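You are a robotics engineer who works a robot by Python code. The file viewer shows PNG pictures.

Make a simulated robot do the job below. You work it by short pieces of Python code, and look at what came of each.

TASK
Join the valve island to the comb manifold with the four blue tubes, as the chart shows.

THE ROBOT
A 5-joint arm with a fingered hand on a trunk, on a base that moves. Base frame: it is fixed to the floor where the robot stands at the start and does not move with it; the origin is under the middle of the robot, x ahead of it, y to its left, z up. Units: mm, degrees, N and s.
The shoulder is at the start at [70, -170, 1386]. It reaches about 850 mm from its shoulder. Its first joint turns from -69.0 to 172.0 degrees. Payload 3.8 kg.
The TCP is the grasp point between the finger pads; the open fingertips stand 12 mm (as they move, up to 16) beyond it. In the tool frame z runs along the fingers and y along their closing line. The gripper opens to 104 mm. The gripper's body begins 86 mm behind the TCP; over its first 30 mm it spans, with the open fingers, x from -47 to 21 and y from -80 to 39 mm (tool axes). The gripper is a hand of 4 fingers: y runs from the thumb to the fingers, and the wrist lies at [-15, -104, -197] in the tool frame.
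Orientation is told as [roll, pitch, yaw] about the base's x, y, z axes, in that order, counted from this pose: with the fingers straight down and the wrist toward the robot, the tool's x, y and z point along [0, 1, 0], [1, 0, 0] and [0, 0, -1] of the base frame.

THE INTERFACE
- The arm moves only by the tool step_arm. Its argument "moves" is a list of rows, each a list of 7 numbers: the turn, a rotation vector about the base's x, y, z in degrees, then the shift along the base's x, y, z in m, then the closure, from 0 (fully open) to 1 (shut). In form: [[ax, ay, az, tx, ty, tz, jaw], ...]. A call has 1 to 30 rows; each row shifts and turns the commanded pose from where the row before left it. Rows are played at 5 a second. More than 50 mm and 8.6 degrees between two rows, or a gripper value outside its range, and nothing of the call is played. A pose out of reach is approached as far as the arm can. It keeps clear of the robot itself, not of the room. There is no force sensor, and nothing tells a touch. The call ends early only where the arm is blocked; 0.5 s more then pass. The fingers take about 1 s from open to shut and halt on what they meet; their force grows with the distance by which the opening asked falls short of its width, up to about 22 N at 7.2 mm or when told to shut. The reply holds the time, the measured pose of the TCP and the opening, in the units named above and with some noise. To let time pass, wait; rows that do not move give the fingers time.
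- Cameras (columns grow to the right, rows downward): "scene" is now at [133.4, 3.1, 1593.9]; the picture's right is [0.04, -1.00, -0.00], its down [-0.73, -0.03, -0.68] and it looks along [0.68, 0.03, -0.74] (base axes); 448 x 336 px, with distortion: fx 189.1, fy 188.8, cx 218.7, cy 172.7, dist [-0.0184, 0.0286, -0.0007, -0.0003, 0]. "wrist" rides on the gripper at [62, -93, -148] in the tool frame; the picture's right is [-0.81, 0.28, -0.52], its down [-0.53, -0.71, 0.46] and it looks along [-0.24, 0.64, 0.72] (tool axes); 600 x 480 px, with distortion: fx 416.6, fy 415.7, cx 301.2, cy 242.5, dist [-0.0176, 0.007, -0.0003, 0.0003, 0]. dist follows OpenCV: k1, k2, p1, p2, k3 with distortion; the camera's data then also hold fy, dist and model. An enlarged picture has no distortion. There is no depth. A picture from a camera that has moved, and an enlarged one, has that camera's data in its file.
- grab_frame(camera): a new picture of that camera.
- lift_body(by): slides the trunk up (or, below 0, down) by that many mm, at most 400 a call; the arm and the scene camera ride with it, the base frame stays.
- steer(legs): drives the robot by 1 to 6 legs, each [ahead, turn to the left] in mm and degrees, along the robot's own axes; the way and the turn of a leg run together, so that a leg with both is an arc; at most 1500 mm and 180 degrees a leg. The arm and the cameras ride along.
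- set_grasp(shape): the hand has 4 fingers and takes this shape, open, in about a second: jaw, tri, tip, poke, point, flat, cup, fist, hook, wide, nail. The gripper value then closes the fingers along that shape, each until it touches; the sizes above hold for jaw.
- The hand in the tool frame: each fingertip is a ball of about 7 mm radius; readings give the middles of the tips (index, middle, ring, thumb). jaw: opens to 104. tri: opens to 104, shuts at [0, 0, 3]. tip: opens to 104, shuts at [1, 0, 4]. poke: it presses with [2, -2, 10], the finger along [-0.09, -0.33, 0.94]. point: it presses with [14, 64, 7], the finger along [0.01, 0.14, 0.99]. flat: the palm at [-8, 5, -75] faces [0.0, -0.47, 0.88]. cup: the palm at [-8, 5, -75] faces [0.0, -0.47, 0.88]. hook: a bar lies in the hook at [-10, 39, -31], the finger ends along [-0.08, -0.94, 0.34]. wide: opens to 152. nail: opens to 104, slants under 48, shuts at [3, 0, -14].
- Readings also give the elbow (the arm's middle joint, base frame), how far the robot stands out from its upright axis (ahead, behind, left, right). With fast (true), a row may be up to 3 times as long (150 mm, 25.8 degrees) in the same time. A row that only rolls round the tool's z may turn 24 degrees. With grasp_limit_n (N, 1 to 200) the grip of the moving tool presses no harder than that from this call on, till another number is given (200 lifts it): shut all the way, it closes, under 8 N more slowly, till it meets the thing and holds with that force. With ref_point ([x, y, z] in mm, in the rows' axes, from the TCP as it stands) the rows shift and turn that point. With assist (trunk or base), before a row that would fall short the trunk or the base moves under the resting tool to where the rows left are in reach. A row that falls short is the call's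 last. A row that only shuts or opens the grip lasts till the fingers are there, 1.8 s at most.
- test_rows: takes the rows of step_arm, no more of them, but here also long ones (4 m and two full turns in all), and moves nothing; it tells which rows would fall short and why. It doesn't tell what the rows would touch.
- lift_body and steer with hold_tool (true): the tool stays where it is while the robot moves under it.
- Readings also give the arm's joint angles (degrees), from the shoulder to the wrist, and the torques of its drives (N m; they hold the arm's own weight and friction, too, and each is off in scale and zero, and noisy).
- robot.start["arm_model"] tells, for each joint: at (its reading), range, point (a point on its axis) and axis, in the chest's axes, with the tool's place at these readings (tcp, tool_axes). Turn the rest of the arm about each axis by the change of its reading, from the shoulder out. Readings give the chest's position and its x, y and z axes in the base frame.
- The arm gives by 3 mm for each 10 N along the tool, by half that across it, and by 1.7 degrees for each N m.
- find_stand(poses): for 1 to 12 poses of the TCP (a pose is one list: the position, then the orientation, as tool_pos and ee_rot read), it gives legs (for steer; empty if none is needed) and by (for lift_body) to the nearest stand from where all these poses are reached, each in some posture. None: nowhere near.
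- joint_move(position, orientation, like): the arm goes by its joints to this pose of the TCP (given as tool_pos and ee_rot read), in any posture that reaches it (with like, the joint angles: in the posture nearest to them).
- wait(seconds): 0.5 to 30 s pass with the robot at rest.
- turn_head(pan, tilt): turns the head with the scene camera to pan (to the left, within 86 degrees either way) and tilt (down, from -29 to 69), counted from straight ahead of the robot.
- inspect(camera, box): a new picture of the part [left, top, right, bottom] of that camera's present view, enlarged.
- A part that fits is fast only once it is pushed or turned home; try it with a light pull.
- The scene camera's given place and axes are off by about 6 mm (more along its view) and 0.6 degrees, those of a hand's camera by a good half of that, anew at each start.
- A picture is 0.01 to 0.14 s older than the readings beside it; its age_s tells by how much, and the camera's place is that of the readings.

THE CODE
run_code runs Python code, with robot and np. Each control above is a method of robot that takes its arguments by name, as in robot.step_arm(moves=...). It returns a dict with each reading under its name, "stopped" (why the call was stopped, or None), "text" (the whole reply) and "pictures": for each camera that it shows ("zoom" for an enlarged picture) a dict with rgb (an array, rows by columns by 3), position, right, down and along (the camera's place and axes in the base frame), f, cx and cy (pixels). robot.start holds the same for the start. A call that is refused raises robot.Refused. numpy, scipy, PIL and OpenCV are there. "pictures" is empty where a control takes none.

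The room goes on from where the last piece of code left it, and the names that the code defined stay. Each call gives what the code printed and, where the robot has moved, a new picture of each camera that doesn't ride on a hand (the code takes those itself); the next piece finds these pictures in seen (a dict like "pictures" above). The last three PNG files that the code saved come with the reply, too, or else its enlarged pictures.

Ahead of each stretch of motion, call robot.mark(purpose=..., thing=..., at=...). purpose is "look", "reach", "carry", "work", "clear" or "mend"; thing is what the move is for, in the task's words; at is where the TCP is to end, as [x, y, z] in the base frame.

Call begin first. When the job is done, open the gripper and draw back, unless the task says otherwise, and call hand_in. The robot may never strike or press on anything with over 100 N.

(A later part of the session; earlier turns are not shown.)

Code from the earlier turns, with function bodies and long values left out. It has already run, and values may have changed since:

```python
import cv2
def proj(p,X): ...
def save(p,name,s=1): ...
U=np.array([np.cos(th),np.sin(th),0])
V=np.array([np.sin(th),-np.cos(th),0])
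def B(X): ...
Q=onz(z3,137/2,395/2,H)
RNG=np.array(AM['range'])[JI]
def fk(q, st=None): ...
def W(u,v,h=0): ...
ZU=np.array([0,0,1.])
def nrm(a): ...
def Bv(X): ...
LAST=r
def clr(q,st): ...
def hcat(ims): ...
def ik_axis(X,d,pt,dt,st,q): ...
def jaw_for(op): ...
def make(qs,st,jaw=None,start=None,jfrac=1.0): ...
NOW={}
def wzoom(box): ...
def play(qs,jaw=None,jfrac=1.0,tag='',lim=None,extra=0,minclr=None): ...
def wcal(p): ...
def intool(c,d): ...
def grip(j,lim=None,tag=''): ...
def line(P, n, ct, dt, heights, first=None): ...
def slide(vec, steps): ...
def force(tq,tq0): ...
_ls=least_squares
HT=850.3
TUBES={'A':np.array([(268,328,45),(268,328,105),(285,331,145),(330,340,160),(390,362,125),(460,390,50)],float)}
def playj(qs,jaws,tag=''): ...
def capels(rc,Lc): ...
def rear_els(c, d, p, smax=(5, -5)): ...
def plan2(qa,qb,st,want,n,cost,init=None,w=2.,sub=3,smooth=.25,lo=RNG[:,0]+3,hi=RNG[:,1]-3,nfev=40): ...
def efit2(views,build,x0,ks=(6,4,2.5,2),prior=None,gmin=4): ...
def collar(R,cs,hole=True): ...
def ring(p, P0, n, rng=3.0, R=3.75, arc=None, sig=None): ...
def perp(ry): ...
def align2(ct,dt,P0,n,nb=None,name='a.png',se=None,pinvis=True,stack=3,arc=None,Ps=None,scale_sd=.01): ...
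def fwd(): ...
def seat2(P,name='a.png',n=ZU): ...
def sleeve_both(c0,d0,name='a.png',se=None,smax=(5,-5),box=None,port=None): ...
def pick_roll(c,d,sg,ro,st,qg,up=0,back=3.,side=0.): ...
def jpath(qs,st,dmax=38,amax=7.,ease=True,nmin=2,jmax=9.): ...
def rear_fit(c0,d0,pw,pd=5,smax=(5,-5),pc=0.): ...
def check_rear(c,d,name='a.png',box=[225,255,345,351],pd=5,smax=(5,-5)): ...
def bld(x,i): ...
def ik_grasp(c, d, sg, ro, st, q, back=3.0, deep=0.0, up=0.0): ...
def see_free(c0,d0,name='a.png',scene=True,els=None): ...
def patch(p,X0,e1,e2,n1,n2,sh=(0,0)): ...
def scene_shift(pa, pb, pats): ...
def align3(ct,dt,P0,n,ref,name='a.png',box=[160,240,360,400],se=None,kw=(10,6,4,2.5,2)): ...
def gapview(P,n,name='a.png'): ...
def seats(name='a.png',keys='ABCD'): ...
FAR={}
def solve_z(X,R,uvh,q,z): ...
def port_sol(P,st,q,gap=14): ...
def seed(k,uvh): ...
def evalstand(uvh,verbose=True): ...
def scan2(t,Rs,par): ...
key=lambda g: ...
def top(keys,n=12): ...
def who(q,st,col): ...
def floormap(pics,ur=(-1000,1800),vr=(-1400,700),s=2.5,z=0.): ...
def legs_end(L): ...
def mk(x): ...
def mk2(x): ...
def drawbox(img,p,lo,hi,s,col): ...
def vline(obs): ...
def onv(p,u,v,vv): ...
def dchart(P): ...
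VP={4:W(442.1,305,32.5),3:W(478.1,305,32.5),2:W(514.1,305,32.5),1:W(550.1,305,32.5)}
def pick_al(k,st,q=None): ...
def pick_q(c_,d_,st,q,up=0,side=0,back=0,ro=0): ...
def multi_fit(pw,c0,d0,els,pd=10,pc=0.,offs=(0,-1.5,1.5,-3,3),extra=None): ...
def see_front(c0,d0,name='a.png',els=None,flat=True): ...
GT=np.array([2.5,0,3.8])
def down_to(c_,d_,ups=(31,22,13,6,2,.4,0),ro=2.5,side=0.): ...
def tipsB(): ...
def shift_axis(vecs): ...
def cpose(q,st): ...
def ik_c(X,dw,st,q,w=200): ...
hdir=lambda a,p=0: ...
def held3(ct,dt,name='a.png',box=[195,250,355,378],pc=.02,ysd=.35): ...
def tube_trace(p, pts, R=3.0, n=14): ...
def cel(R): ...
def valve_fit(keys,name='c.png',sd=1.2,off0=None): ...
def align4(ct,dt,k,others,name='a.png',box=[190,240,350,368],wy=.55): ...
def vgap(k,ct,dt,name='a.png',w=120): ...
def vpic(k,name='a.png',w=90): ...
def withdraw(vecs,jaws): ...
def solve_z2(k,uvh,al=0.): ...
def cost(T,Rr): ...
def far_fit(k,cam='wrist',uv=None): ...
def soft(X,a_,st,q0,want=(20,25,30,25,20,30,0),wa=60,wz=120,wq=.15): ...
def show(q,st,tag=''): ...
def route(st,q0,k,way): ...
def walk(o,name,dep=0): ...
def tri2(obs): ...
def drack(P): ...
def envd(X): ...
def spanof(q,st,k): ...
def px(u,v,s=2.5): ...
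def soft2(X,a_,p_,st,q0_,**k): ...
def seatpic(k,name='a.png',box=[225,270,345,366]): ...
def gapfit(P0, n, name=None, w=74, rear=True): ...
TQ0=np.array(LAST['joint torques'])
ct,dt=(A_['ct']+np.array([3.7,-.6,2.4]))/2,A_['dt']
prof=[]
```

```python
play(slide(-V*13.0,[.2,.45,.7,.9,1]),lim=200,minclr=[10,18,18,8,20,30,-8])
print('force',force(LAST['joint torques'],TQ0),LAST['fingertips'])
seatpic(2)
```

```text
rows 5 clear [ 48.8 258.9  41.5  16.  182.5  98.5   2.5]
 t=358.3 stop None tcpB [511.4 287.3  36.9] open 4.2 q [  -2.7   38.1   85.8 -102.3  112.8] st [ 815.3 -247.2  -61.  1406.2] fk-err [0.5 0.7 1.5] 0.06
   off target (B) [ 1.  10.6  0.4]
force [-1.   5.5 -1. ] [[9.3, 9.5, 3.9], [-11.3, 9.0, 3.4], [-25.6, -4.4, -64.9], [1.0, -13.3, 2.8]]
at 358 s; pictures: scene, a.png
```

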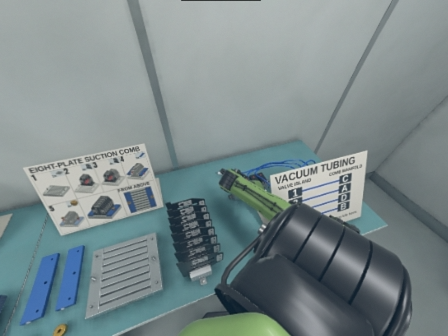

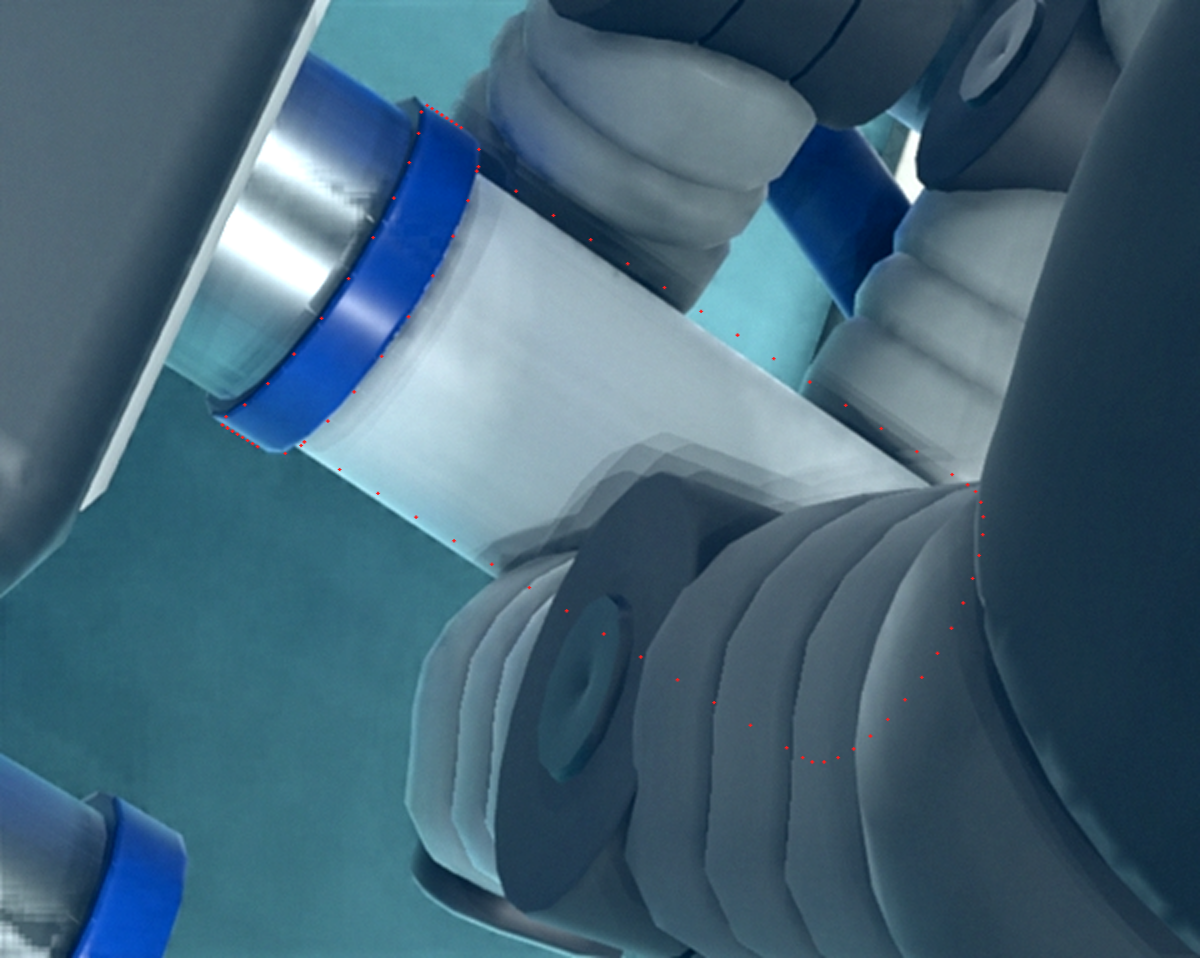

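```python
robot.mark(purpose='clear',thing="tube coupling in valve port 2",at=W(524,288,128).tolist())
def release(Xs):
    st=NOW['st']; q=NOW['q']; tf,Rf,_=fk(q,st); ex=np.array([1.,0,0]); qs=[]
    for vec in [V*4,V*8,V*7+U*.3,V*5+U*.8,V*4.5+U*1.3+ZU*3,V*4+U*3+ZU*11,V*3.5+U*6+ZU*26]:
        q,e=ik_axis(tf+Rf@GT+vec,Rf[:,0],GT,ex,st,q); qs.append(q)
    K=[q]
    for X,a_,p_ in Xs:
        K.append(soft2(W(*X),a_,p_,st,K[-1])); show(K[-1],st)
    q2=list(jpath(K,st,dmax=24,amax=5,ease=False)); q2=q2[:-1]+[q2[-2]*.2+q2[-1]*.8,q2[-1]]
    J18=jaw_for(19)
    return playj(qs+q2,[1,1,1,jaw_for(14),J18,J18,J18]+[J18]+[jaw_for(25)]*(len(q2)-1))
release([((522,290,95),89,5),((528,295,128),85,11)])
save(NOW['w']['rgb'],'b.png',1.5)
def gaps(keys,name='a.png'):
    ims=[]
    for k in keys:
        u,v=proj(wcal(NOW['w']),VP[k]); g=wzoom([int(u-25),int(v-20),int(u+25),int(v+20)]); ims.append(np.clip((cv2.resize(g['rgb'],(600,480)).astype(float)-20)*1.7,0,255).astype(np.uint8))
    save(hcat(ims),name)
gaps((2,3,4))
```

```text
q [  -6.   42.   99. -111.  116.] X [522. 290.  95.] head 89 pitch 5 clr [109. 275.  55.  29. 212. 132.  49.] z [-0.1  0.1 -1. ] span 366
 q [ -10.   46.  108. -111.  120.] X [528. 295. 128.] head 85 pitch 11 clr [141. 294.  41.  52. 230. 149.  69.] z [-0.1  0.2 -1. ] span 374
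rows 11 clear [ 49.3 252.9  38.7   9.1 183.1  99.7   4.1]
 t=360.8 stop None tcpB [526.  288.  127.1] open 23.9 q [  -9.9   45.7  108.1 -110.9  120.1] st [ 814.6 -247.8  -61.  1404.8] fk-err [ 0.8 -0.6  0.4] 0.10
   off target (B) [-1.  -2.7 -2. ]
at 361 s; pictures: scene, b.png, a.png
```

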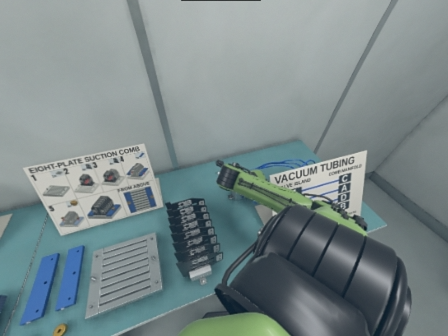

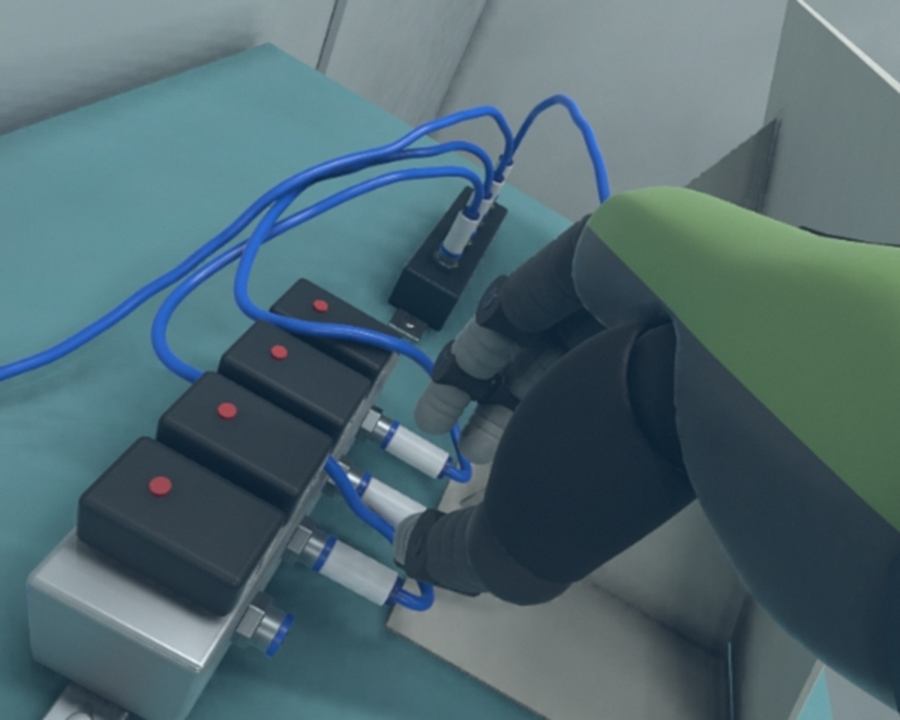

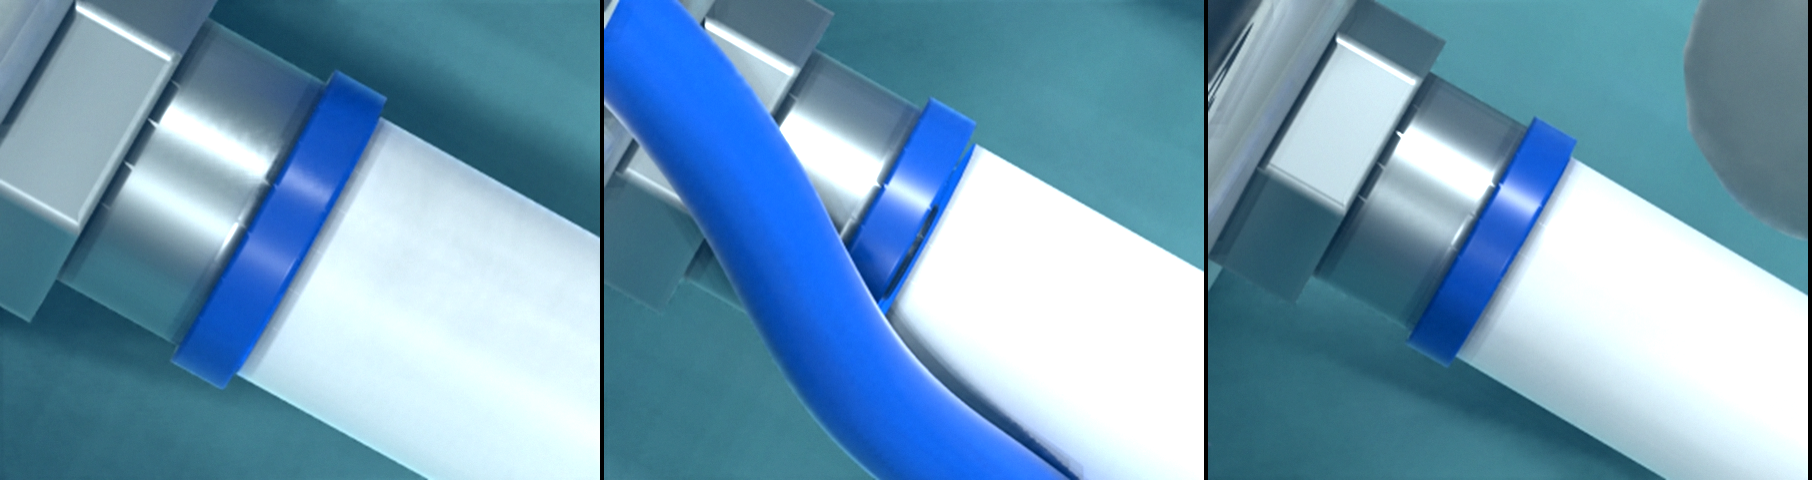

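```python
st=NOW['st']; cC,dC=FAR['C']
TUBES['A']=np.array([[268,328,45],[268,328,105],[290,335,135],[350,365,120],[430,410,85],[480,420,70],[494,380,66],[494,320,65],[494,280,30],[500,255,28],[512,272,35.]])
TUBES['C']=np.array([[196,328,45],[196,328,105],[215,338,138],[270,358,135],[350,395,110],[450,440,55],[540,482,-3.]])
robot.mark(purpose='reach',thing="free end of the blue tube from comb port C",at=(cC+ZU*6).tolist())
ct,dt=np.array([2.5,-.5,4.]),np.array([1.,0,0])
qh,e,al=pick_q(cC,dC,st,[37,31,35,-45,43],up=38,ro=.8); show(qh,st,'%.2f al %.1f'%(e,al))
qp,e,al=pick_q(cC,dC,st,qh,up=-.7,ro=.8); show(qp,st,'%.2f al %.1f'%(e,al))
Kp=plan2(NOW['q'],qh,st,[30,35,38,48,30,40,35],4,lambda T,Rr:np.r_[np.diff(T,axis=0).ravel()*.15,np.diff(T,2,axis=0).ravel()*.2])
qs=jpath(list(Kp),st,dmax=34,amax=7.5)
for q in qs: show(q,st,'   ')
```

```text
0.00 al -3.7 q [ 31.  33.  43. -51.  43.] X [587. 506.  37.] head 27 pitch -4 clr [ 51.  79.  68.  87. 303. 128.  59.] z [-0.1 -0.  -1. ] span 450
0.00 al -0.4 q [ 36.  31.  26. -37.  43.] X [587. 506.  -1.] head 27 pitch -0 clr [ 13.  80.  76.  59. 289. 109.  36.] z [-0.  0. -1.] span 454
    q [  -8.   46.  107. -110.  117.] X [529. 302. 126.] head 82 pitch 9 clr [142. 286.  47.  49. 231. 150.  67.] z [-0.1  0.2 -1. ] span 373
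    q [  -4.   45.  104. -108.  110.] X [534. 322. 130.] head 79 pitch 7 clr [146. 268.  61.  50. 236. 154.  68.] z [-0.1  0.1 -1. ] span 376
    q [   0.   45.   99. -106.  102.] X [540. 348. 134.] head 74 pitch 5 clr [150. 245.  54.  52. 241. 154.  68.] z [-0.1  0.1 -1. ] span 381
    q [   5.   43.   94. -102.   94.] X [546. 374. 132.] head 69 pitch 2 clr [148. 223.  51.  50. 247. 155.  69.] z [-0.1  0.1 -1. ] span 388
    q [ 10.  42.  88. -97.  86.] X [553. 398. 126.] head 64 pitch 0 clr [142. 203.  48.  49. 253. 158.  68.] z [-0.1  0.  -1. ] span 395
    q [ 14.  40.  81. -91.  78.] X [559. 422. 115.] head 58 pitch -1 clr [129. 174.  45.  50. 260. 163.  64.] z [-0.1  0.  -1. ] span 403
    q [ 18.  38.  73. -83.  70.] X [566. 443. 100.] head 51 pitch -3 clr [114. 148.  47.  55. 268. 161.  64.] z [-0. -0. -1.] span 412
    q [ 22.  37.  65. -76.  62.] X [572. 463.  83.] head 45 pitch -3 clr [ 96. 126.  51.  66. 275. 152.  72.] z [-0. -0. -1.] span 421
    q [ 25.  35.  57. -67.  55.] X [577. 480.  66.] head 38 pitch -4 clr [ 79. 107.  57.  76. 284. 144.  65.] z [-0.  -0.1 -1. ] span 431
    q [ 28.  34.  50. -59.  49.] X [582. 494.  51.] head 32 pitch -4 clr [ 65.  91.  62.  83. 294. 136.  61.] z [-0.1 -0.  -1. ] span 440
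    q [ 30.  33.  45. -53.  45.] X [586. 503.  41.] head 29 pitch -4 clr [ 55.  82.  66.  86. 300. 130.  59.] z [-0.1 -0.  -1. ] span 447
    q [ 31.  33.  43. -51.  43.] X [587. 506.  37.] head 27 pitch -4 clr [ 51.  79.  68.  87. 303. 128.  59.] z [-0.1 -0.  -1. ] span 450
at 361 s; pictures: none, as the robot has not moved
```

```python
play(qs,jaw=jaw_for(25),minclr=[30,30,30,40,30,35,20])
c,d=see_front(cC,dC)
save(NOW['w']['rgb'],'b.png',1.5)
```

```text
rows 12 clear [ 51.2  78.7  45.5  48.7 230.5 127.9  58.9]
 t=363.7 stop None tcpB [584.4 505.3  43.9] open 23.9 q [ 30.7  33.   43.2 -51.3  42.9] st [ 814.5 -247.8  -61.  1404.8] fk-err [ 0.7 -0.6 -0.1] 0.12
   off target (B) [0.1 0.3 3. ]
wrist [585.5 506.8  -3.3] [0.892, 0.452, -0.01] 0.28 70
at 364 s; pictures: scene, a.png, b.png
```

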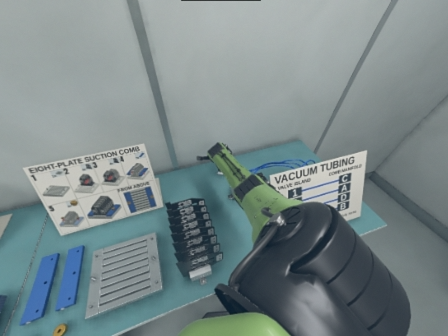

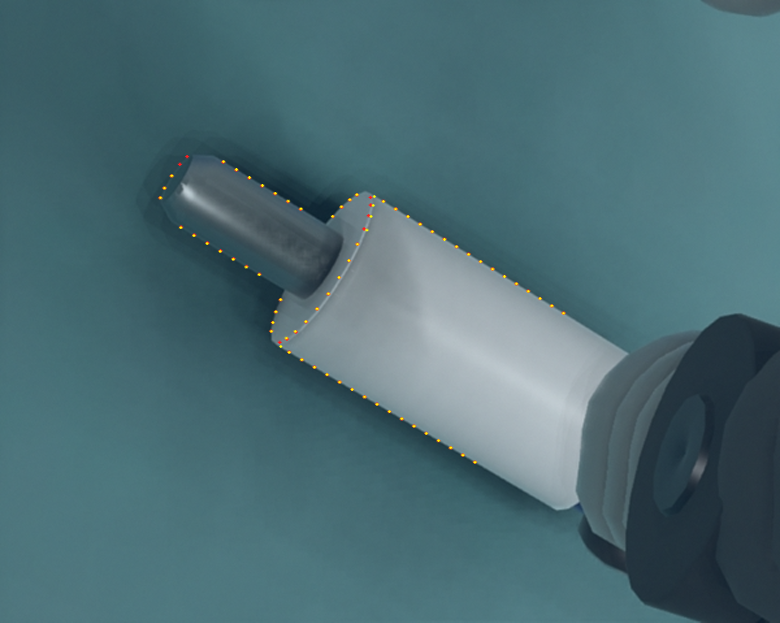

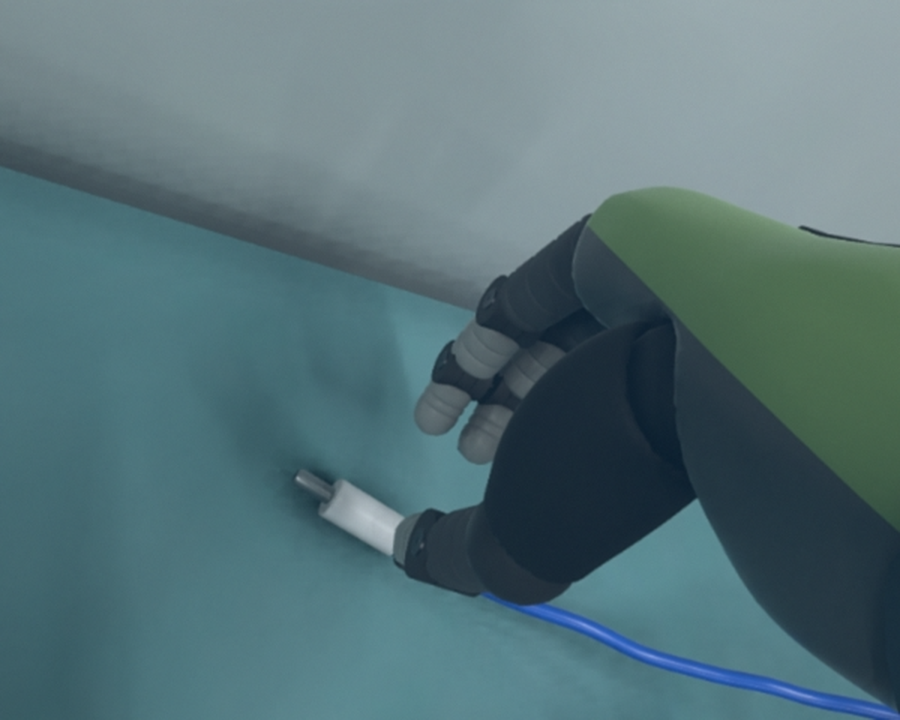

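```python
d=nrm(d*[1,1,0]); c=(c+cC)/2+ (c-cC)*.3; TQa=np.array(LAST['joint torques'])
qs=down_to(c,d,ups=(32,24,15,7,2.5,-.3,-1.3),ro=.8,side=.8)
play(qs,minclr=[5,22,30,40,30,30,20])
print(np.round(tipsB(),1).tolist(), force(LAST['joint torques'],TQa))
a,b=held3(*intool(np.r_[c[:2],HT+7],d))
```

```text
al -0.4
rows 7 clear [ 12.   77.6  70.2  58.6 288.4 109.8  36.6]
 t=365.3 stop None tcpB [584.  506.7   3. ] open 24.3 q [ 38.3  31.2  21.5 -34.7  41.6] st [ 814.4 -249.5  -61.  1404.9] fk-err [-0.1  0.9 -1.1] 0.15
   off target (B) [ 1.1 -0.   0.5]
[[583.3, 528.2, -1.3], [567.6, 520.2, -1.5], [592.2, 487.9, -0.8]] [-2.2  0.2  2.3]
sleeve in tool [ 2.1 -0.5  4.8] with tips [ 1.9 -0.2  5.3] [1.0, -0.014, -0.016] score 0.29 delta 1.8 tips [[8.9, 20.0, 3.8], [-8.7, 20.0, 4.1], [-1.4, -20.0, 3.1]] mid y 0.0 opening 24.3
at 365 s; pictures: scene, a.png
```

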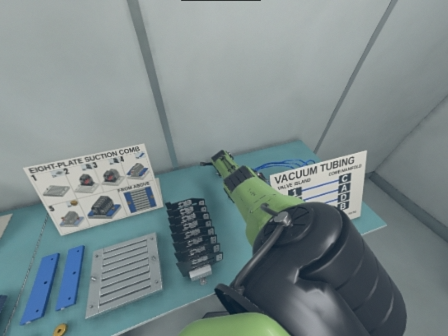

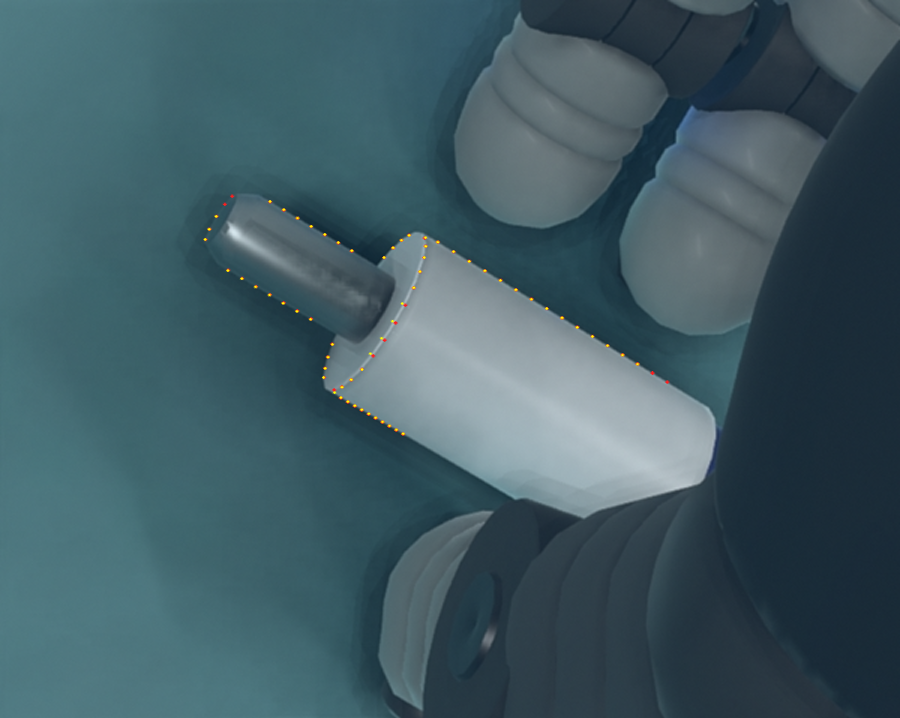

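```python
grip(1.0,12)
print(force(LAST['joint torques'],TQa))
ft=np.array(LAST['fingertips'])[[0,1,3]]; ym=(ft[0,1]+ft[1,1])/4+ft[2,1]/2
a,b=held3(np.array([2.,ym+.4,5.]),nrm(np.array([1.,-.04,0.])))
```

```text
t=366.6 stop None tcpB [584.8 506.2   2.8] open 8.6 q [ 38.1  31.2  21.6 -34.5  41.8] st [ 815.7 -251.1  -61.  1404.9] fk-err [-0.5  2.3 -1.7] 0.19
[[8.7, 9.9, 3.8], [-9.7, 8.6, 3.9], [-25.4, -6.6, -57.6], [0.3, -14.0, 3.5]]
[-0.5 -1.   3.1]
sleeve in tool [ 1.1 -1.3  5.5] with tips [ 1.5 -2.   4.4] [0.999, 0.048, -0.015] score 0.38 delta 0.9 tips [[8.7, 9.9, 3.8], [-9.7, 8.6, 3.9], [0.3, -14.0, 3.5]] mid y -2.4 opening 8.6
at 367 s; pictures: scene, a.png
```

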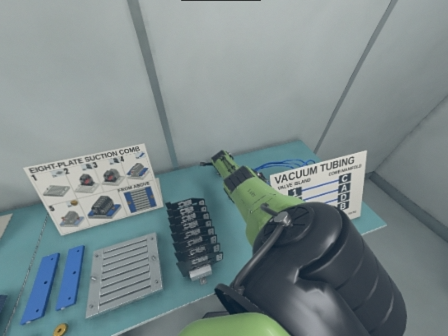

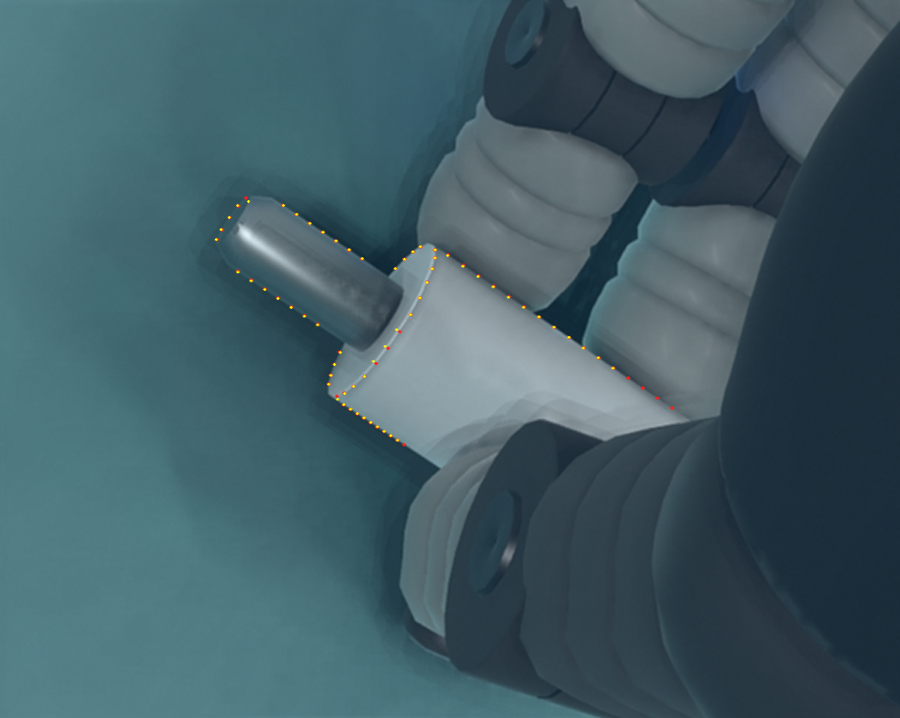

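```python
ct,dt=a,b; st=NOW['st']
qa=shift_axis([ZU*.9,ZU*2.2,ZU*5.5,ZU*12])
K=[qa[-1]]
def soft3(X,a_,p_,st,q0_,wa=60,wp=40):
    def f(q):
        t,R,P=fk(q,st); dd=Bv(Q+R@dt)
        return np.r_[t+R@ct-X,wa*(np.arctan2(dd[1],dd[0])-np.radians(a_)),wp*(np.arcsin(dd[2])-np.radians(p_)),.05*(q-q0_),2*np.maximum(np.array([10,25,40,30,20,35,0])-clr(q,st),0)]
    return _ls(f,np.clip(q0_,RNG[:,0]+4.1,RNG[:,1]-4.1),bounds=(RNG[:,0]+4,RNG[:,1]-4)).x
for X,a_,p_ in [((588,502,45),27,-2),((598,470,140),28,3),((606,405,205),35,10),((595,330,215),52,18),((570,283,170),72,18),((553,270,112),86,9),((549,266,72),90,2)]:
    K.append(soft3(W(*X),a_,p_,st,K[-1])); show(K[-1],st,'span %.0f'%spanof(K[-1],st,'C'))
```

```text
span 415 q [ 26.  34.  50. -50.  44.] X [588. 502.  45.] head 27 pitch -2 clr [ 61.  83.  59.  84. 304. 124.  66.] z [-0.1  0.1 -1. ] span 449
span 418 q [  9.  42.  86. -65.  60.] X [598. 470. 140.] head 28 pitch 3 clr [157. 123.  46.  97. 328. 146. 133.] z [-0.1  0.2 -1. ] span 452
span 426 q [ -4.  52. 111. -81.  83.] X [606. 405. 205.] head 35 pitch 10 clr [220. 195.  79. 131. 346. 160. 169.] z [-0.1  0.3 -0.9] span 460
span 415 q [-15.  57. 126. -98. 109.] X [595. 330. 215.] head 52 pitch 18 clr [230. 275.  81. 134. 332. 155. 166.] z [-0.   0.4 -0.9] span 449
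span 389 q [ -12.   48.  121. -111.  110.] X [574. 288. 168.] head 69 pitch 11 clr [185. 320.  38.  93. 288. 142. 120.] z [-0.1  0.2 -1. ] span 423
span 365 q [ -11.   43.  111. -111.  118.] X [554. 272. 111.] head 85 pitch 10 clr [126. 314.  40.  52. 248. 132.  69.] z [-0.1  0.2 -1. ] span 400
span 361 q [  -6.   38.  100. -111.  115.] X [549. 266.  72.] head 90 pitch 3 clr [ 88. 293.  56.  44. 231. 109.  40.] z [-0.1  0.  -1. ] span 396
at 367 s; pictures: none, as the robot has not moved
```

```python
robot.mark(purpose='carry',thing="blue tube from comb port C to valve port 1",at=(VP[1]-V*38.5).tolist())
K=[qa[-1]]
for X,a_,p_ in [((588,502,45),27,-2),((597,470,135),28,3),((604,405,192),36,10),((594,332,200),53,17),((572,285,162),72,15),((553,270,110),86,9),((549,266,72),90,2)]:
    K.append(soft3(W(*X),a_,p_,st,K[-1]))
qall=list(jpath(K,st,dmax=24,amax=5.5))
for q in qall: show(q,st,'span %.0f'%spanof(q,st,'C'))
rows=make(qa+qall,st,None,fk(NOW['q'],st)[:2]); print(len(rows)); print(robot.test_rows(moves=rows[:30])['text'])
qs=qa+list(jpath(K[:2],st,dmax=16,amax=5.5,ease=False)); qs=qs[:-1]+[qs[-2]*.25+qs[-1]*.75,qs[-1]]
r=play(qs,lim=16,minclr=[8,22,35,35,30,30,20])
print(LAST['fingertips'])
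a,b=held3(ct,dt)
```

```text
span 419 q [ 34.  32.  33. -42.  42.] X [588. 505.  15.] head 29 pitch -1 clr [ 29.  79.  75.  72. 296. 115.  45.] z [-0.  0. -1.] span 452
span 418 q [ 31.  33.  40. -45.  43.] X [588. 505.  26.] head 28 pitch -2 clr [ 41.  79.  68.  77. 300. 118.  53.] z [-0.1  0.  -1. ] span 451
span 416 q [ 27.  34.  48. -49.  44.] X [588. 503.  42.] head 27 pitch -2 clr [ 58.  82.  60.  83. 304. 123.  64.] z [-0.1  0.  -1. ] span 449
span 414 q [ 23.  35.  57. -53.  45.] X [588. 499.  61.] head 27 pitch -2 clr [ 78.  87.  52.  85. 307. 130.  79.] z [-0.1  0.1 -1. ] span 447
span 413 q [ 19.  37.  66. -56.  49.] X [589. 494.  83.] head 27 pitch -1 clr [101.  94.  45.  86. 311. 136.  97.] z [-0.1  0.1 -1. ] span 447
span 414 q [ 15.  39.  74. -59.  53.] X [592. 487. 105.] head 27 pitch 0 clr [124. 103.  42.  90. 316. 139. 115.] z [-0.1  0.2 -1. ] span 448
span 416 q [ 11.  41.  81. -62.  57.] X [595. 477. 126.] head 28 pitch 2 clr [143. 115.  44.  92. 322. 142. 127.] z [-0.1  0.2 -1. ] span 450
span 417 q [  7.  43.  89. -66.  62.] X [598. 463. 144.] head 29 pitch 3 clr [161. 131.  46.  95. 327. 146. 133.] z [-0.1  0.2 -1. ] span 451
span 418 q [  4.  45.  95. -70.  67.] X [600. 448. 162.] head 30 pitch 5 clr [178. 147.  51. 101. 332. 153. 140.] z [-0.1  0.3 -1. ] span 452
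span 419 q [  1.  48. 102. -74.  73.] X [602. 432. 178.] head 32 pitch 7 clr [194. 165.  59. 109. 337. 157. 149.] z [-0.1  0.3 -0.9] span 453
span 420 q [ -3.  50. 107. -79.  80.] X [604. 412. 190.] head 35 pitch 9 clr [205. 187.  70. 117. 338. 154. 156.] z [-0.1  0.3 -0.9] span 454
span 421 q [ -6.  52. 113. -83.  88.] X [606. 390. 195.] head 38 pitch 12 clr [211. 210.  81. 119. 336. 149. 158.] z [-0.   0.3 -0.9] span 455
span 422 q [-10.  54. 118. -87.  96.] X [608. 367. 198.] head 42 pitch 14 clr [214. 234.  92. 119. 336. 142. 159.] z [-0.   0.3 -0.9] span 457
span 420 q [-13.  55. 122. -92. 103.] X [606. 346. 200.] head 47 pitch 17 clr [216. 257.  95. 120. 332. 140. 158.] z [ 0.   0.4 -0.9] span 454
span 410 q [-14.  55. 123. -97. 107.] X [594. 332. 200.] head 53 pitch 17 clr [216. 272.  81. 119. 322. 146. 153.] z [-0.   0.3 -0.9] span 445
span 399 q [ -14.   54.  123. -101.  109.] X [583. 321. 194.] head 58 pitch 15 clr [211. 285.  66. 113. 310. 150. 143.] z [-0.1  0.3 -0.9] span 434
span 392 q [ -13.   52.  122. -106.  109.] X [577. 308. 185.] head 63 pitch 14 clr [201. 299.  52. 105. 299. 150. 132.] z [-0.1  0.3 -1. ] span 426
span 388 q [ -12.   49.  121. -110.  110.] X [573. 294. 172.] head 68 pitch 12 clr [189. 314.  41.  95. 289. 145. 122.] z [-0.1  0.2 -1. ] span 423
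span 386 q [ -11.   46.  119. -111.  112.] X [573. 285. 154.] head 74 pitch 11 clr [169. 325.  40.  79. 280. 134. 108.] z [-0.1  0.2 -1. ] span 421
span 377 q [ -11.   45.  115. -111.  116.] X [566. 280. 135.] head 79 pitch 11 clr [150. 321.  40.  64. 266. 131.  90.] z [-0.1  0.2 -1. ] span 413
span 367 q [ -11.   43.  112. -111.  118.] X [556. 274. 115.] head 84 pitch 10 clr [130. 315.  39.  53. 251. 132.  72.] z [-0.1  0.2 -1. ] span 402
span 361 q [ -10.   41.  107. -111.  118.] X [549. 266.  94.] head 87 pitch 8 clr [109. 309.  43.  48. 238. 123.  58.] z [-0.1  0.1 -1. ] span 396
span 360 q [  -8.   39.  102. -111.  117.] X [548. 266.  78.] head 89 pitch 5 clr [ 94. 298.  52.  44. 232. 113.  46.] z [-0.1  0.1 -1. ] span 395
span 361 q [  -6.   38.  100. -111.  115.] X [549. 266.  72.] head 90 pitch 3 clr [ 88. 293.  56.  44. 231. 109.  40.] z [-0.1  0.  -1. ] span 396
28
every row is in reach
fingertips at the last pose, as now bent (base frame): [[975.0, 160.0, 932.0], [966.0, 176.0, 931.0], [975.0, 202.0, 990.0], [991.0, 180.0, 930.0]]
rows 8 clear [ 12.8  78.2  58.6  59.7 289.4 110.2  36.8]
 t=368.7 stop None tcpB [584.4 503.4  48.4] open 7.7 q [ 25.9  33.8  49.9 -50.1  44. ] st [ 814.5 -248.4  -61.  1406.5] fk-err [ 0.  -0.4  1.2] 0.11
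   off target (B) [-2.1  0.4 -1.2]
[[8.1, 11.0, 4.4], [-7.5, 8.8, 2.9], [-25.1, -3.8, -64.5], [0.2, -13.0, 3.4]]
sleeve in tool [ 1.6 -2.7  3.1] with tips [ 1.1 -2.   4.3] [0.883, 0.294, 0.366] score 0.45 delta 0.8 tips [[8.1, 11.0, 4.4], [-7.5, 8.8, 2.9], [0.2, -13.0, 3.4]] mid y -1.5 opening 7.7
at 369 s; pictures: scene, a.png
```

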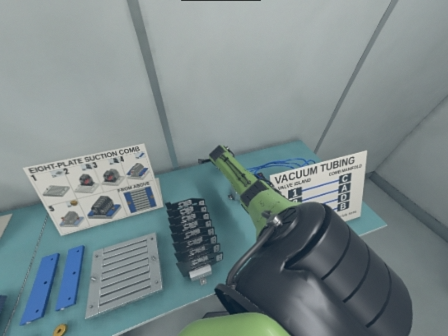

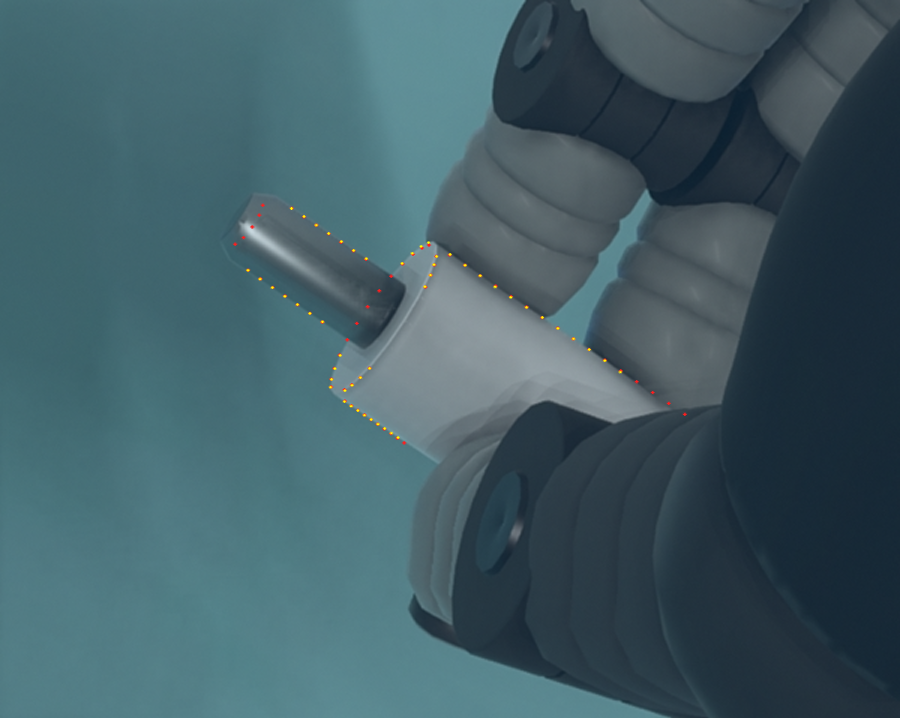

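```python
a,b=held3(np.array([1.3,-1.4,5.2]),nrm(np.array([1,.075,-.02])),name='c.png')
ct,dt=a,b; st=NOW['st']
qs=jpath([NOW['q']]+K[2:6],st,dmax=24,amax=5.5)
r=play(qs,lim=16,minclr=[8,22,35,35,30,30,20])
print(LAST['fingertips'])
a,b=held3(ct,dt)
save(NOW['w']['rgb'],'b.png',1.5)
```

```text
sleeve in tool [ 0.6 -0.5  6.6] with tips [ 1.1 -1.1  5.5] [0.998, 0.06, -0.005] score 0.45 delta 2.0 tips [[8.1, 11.0, 4.4], [-7.5, 8.8, 2.9], [0.2, -13.0, 3.4]] mid y -1.5 opening 7.7
rows 17 clear [ 69.7  82.6  39.6  85.7 283.8 128.2  72.9]
 t=372.7 stop None tcpB [570.8 288.9 166.2] open 5.6 q [ -11.    47.3  119.7 -111.4  110.7] st [ 814.5 -248.5  -61.  1406.5] fk-err [-0.6  0.5  1.7] 0.11
   off target (B) [-0.2  0.6  0.1]
[[9.1, 10.5, 4.3], [-8.5, 8.9, 4.3], [-25.1, -3.8, -64.5], [-1.1, -13.2, 3.1]]
sleeve in tool [ 0.8 -0.8  6.5] with tips [ 1.1 -1.4  5.6] [0.999, 0.033, 0.005] score 0.44 delta 2.1 tips [[9.1, 10.5, 4.3], [-8.5, 8.9, 4.3], [-1.1, -13.2, 3.1]] mid y -1.8 opening 5.6
at 373 s; pictures: scene, c.png, a.png, b.png
```

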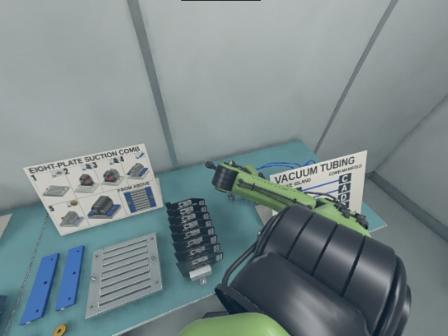

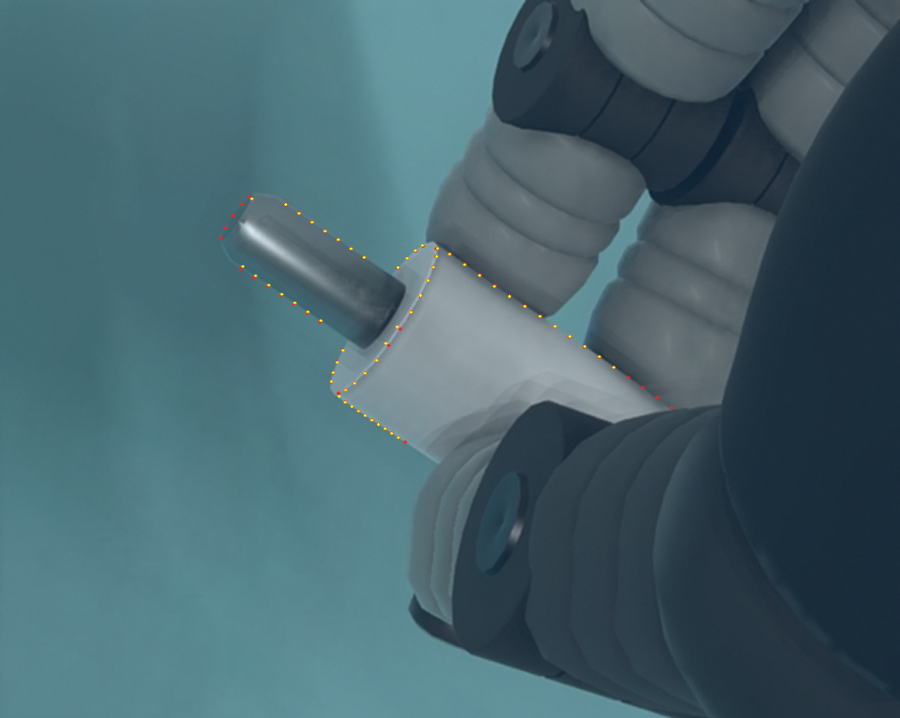

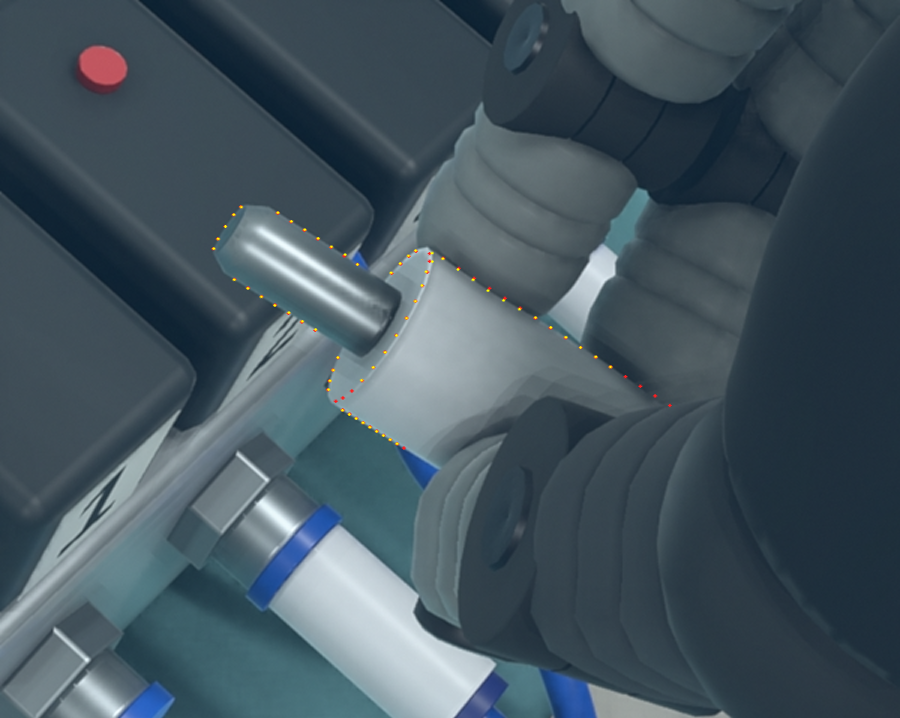

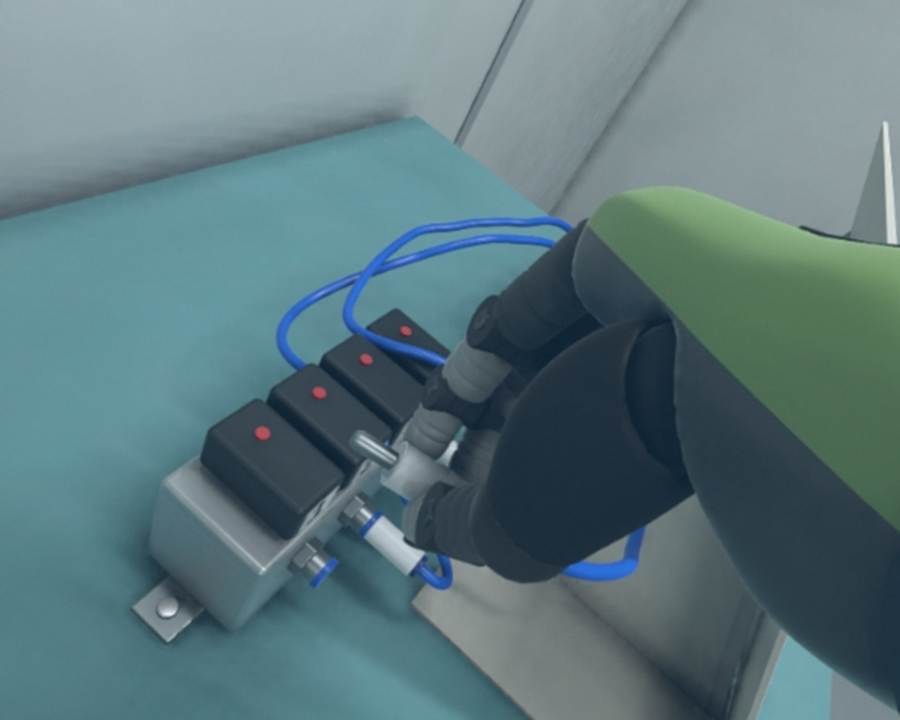

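```python
ct,dt=a,b; st=NOW['st']
K3=[NOW['q']]
for X,a_,p_ in [((554,271,110),85,9),((549,266,72),90,2)]:
    K3.append(soft3(W(*X),a_,p_,st,K3[-1]))
q=K3[-1]; Pt=VP[1]+Bv(Q)*0-U*.6
for X in (Pt-V*38.5+ZU*12+U*.8,Pt-V*38.5):
    q,e=ik_c(X,V,st,q); K3.append(q); print(e)
qs=jpath(K3,st,dmax=20,amax=5)
r=play(qs,lim=16,minclr=[8,22,32,30,30,30,0])
print(LAST['fingertips'])
save(NOW['w']['rgb'],'b.png',1.5)
A_=align4(ct,dt,1,[2])
```

```text
4.8523995233501875e-06
4.8523995111964675e-06
rows 9 clear [ 51.9 285.5  39.8  40.3 219.1  90.7   4.7]
 t=374.9 stop None tcpB [547.3 263.6  41.4] open 6.2 q [  -5.3   35.7   93.6 -106.   114.8] st [ 814.5 -248.4  -61.  1406.5] fk-err [-0.  -1.1  0.1] 0.06
   off target (B) [-0.  -0.4 -0.1]
[[8.0, 9.4, 3.5], [-8.3, 8.3, 3.2], [-25.1, -3.8, -64.5], [-0.9, -12.8, 3.3]]
valve off [-0.93, -0.16, 0.37] R 8.01 slopes [0.0042, 0.0017] [0.46, 0.55]
held [ 1.1 -1.1  5.9] -> [ 1.2 -1.4  5.5] [0.999, 0.044, 0.004] score 0.37 mid y -2.0
=> tip-port [-0.0, -10.72, -0.3] along ray 0.25 across 0.16 axis [-0.01, 1.0, 0.003] ray [-0.56, -0.0, -0.83]
at 375 s; pictures: scene, b.png, c.png, a.png
```

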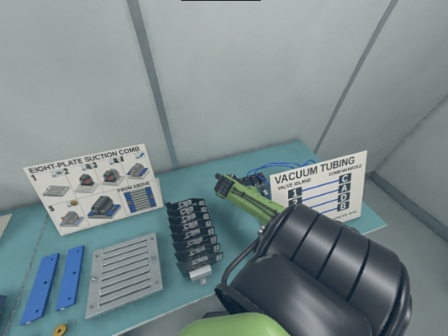

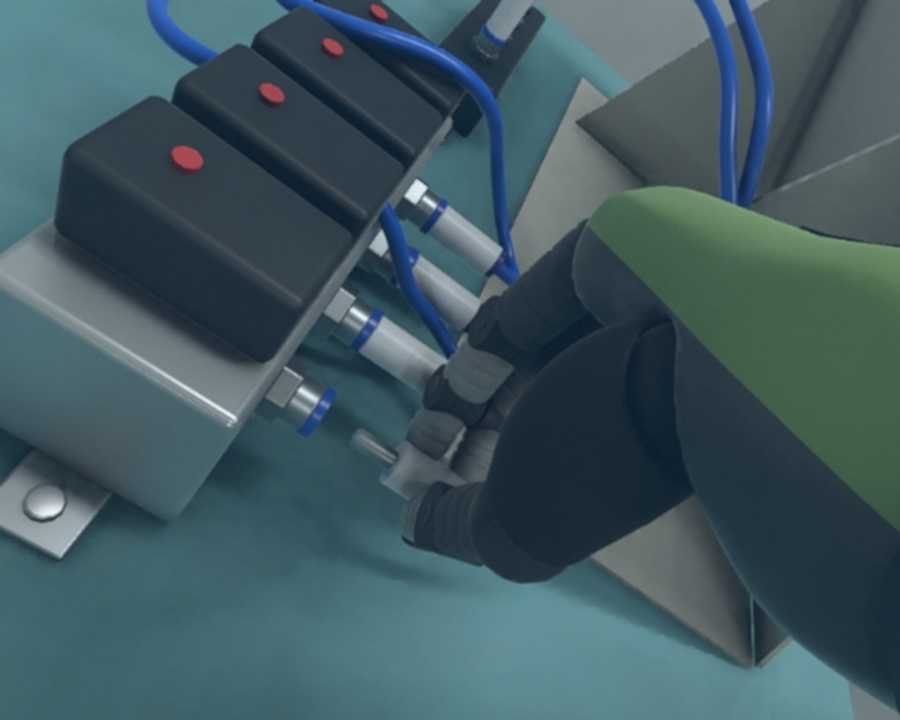

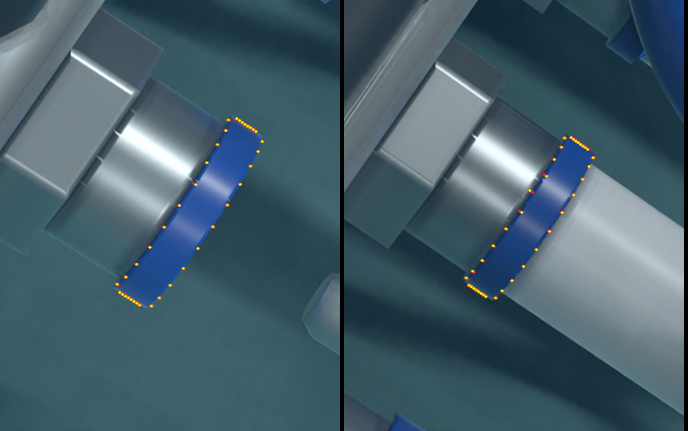

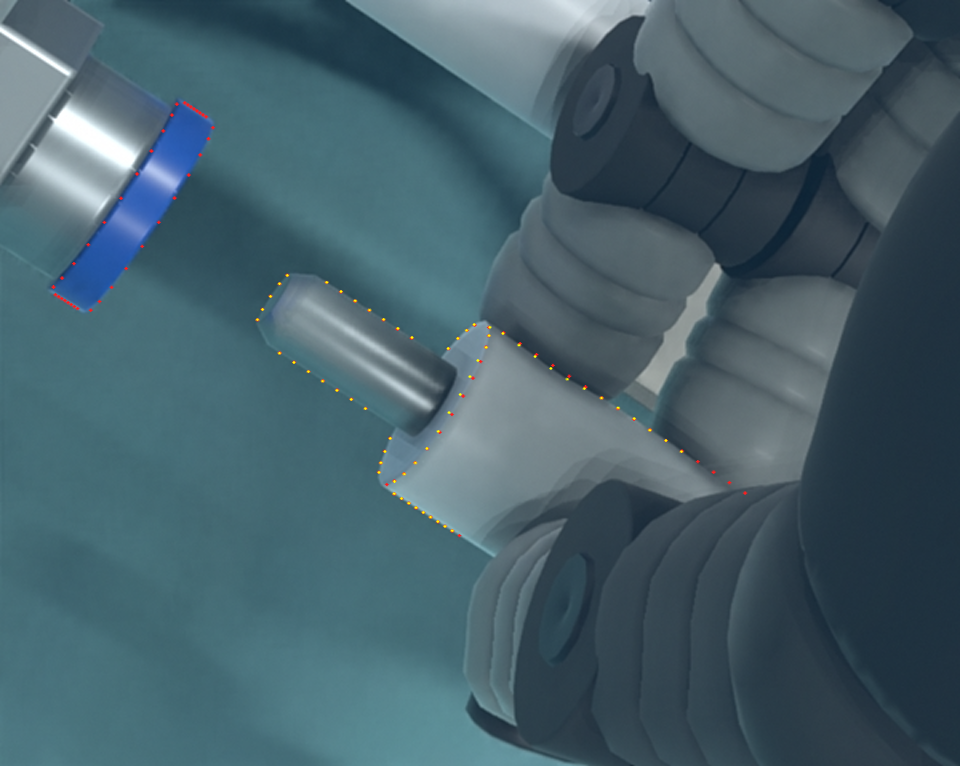

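```python
ct,dt=A_['ct'],A_['dt']; Pj=A_['Pj']; TQ0=np.array(LAST['joint torques'])
robot.mark(purpose='work',thing="push C's tube coupling home in valve port 1",at=(VP[1]-V*16).tolist())
play(line(Pj,-V,ct,dt,[9,6,3.3,1.5,0,-2,-4.5],first=2),lim=16,minclr=[10,18,18,15,20,30,-5])
print('force',force(LAST['joint torques'],TQ0),LAST['fingertips'])
a,b,g=vgap(1,ct,dt)
```

```text
rows 7 clear [ 52.1 271.6  59.2  25.2 216.6  91.1   4.4]
 t=376.7 stop None tcpB [546.  279.4  42.3] open 6.2 q [  -2.7   35.8   90.7 -104.9  112.8] st [ 815.4 -249.8  -61.  1405.3] fk-err [ 0.7  1.3 -0.7] 0.12
   off target (B) [ 0.3 -0.4  0.1]
force [-0.  -2.8  0.1] [[8.0, 9.4, 3.5], [-8.3, 8.3, 3.2], [-25.1, -3.8, -64.5], [-1.4, -13.5, 3.6]]
gap 10.60 face off [-0.02, -10.6, 0.17] axis [0.012, 1.0, 0.01] held [ 0.8 -1.3  5.7] score 0.34 [0.43]
at 377 s; pictures: scene, a.png
```

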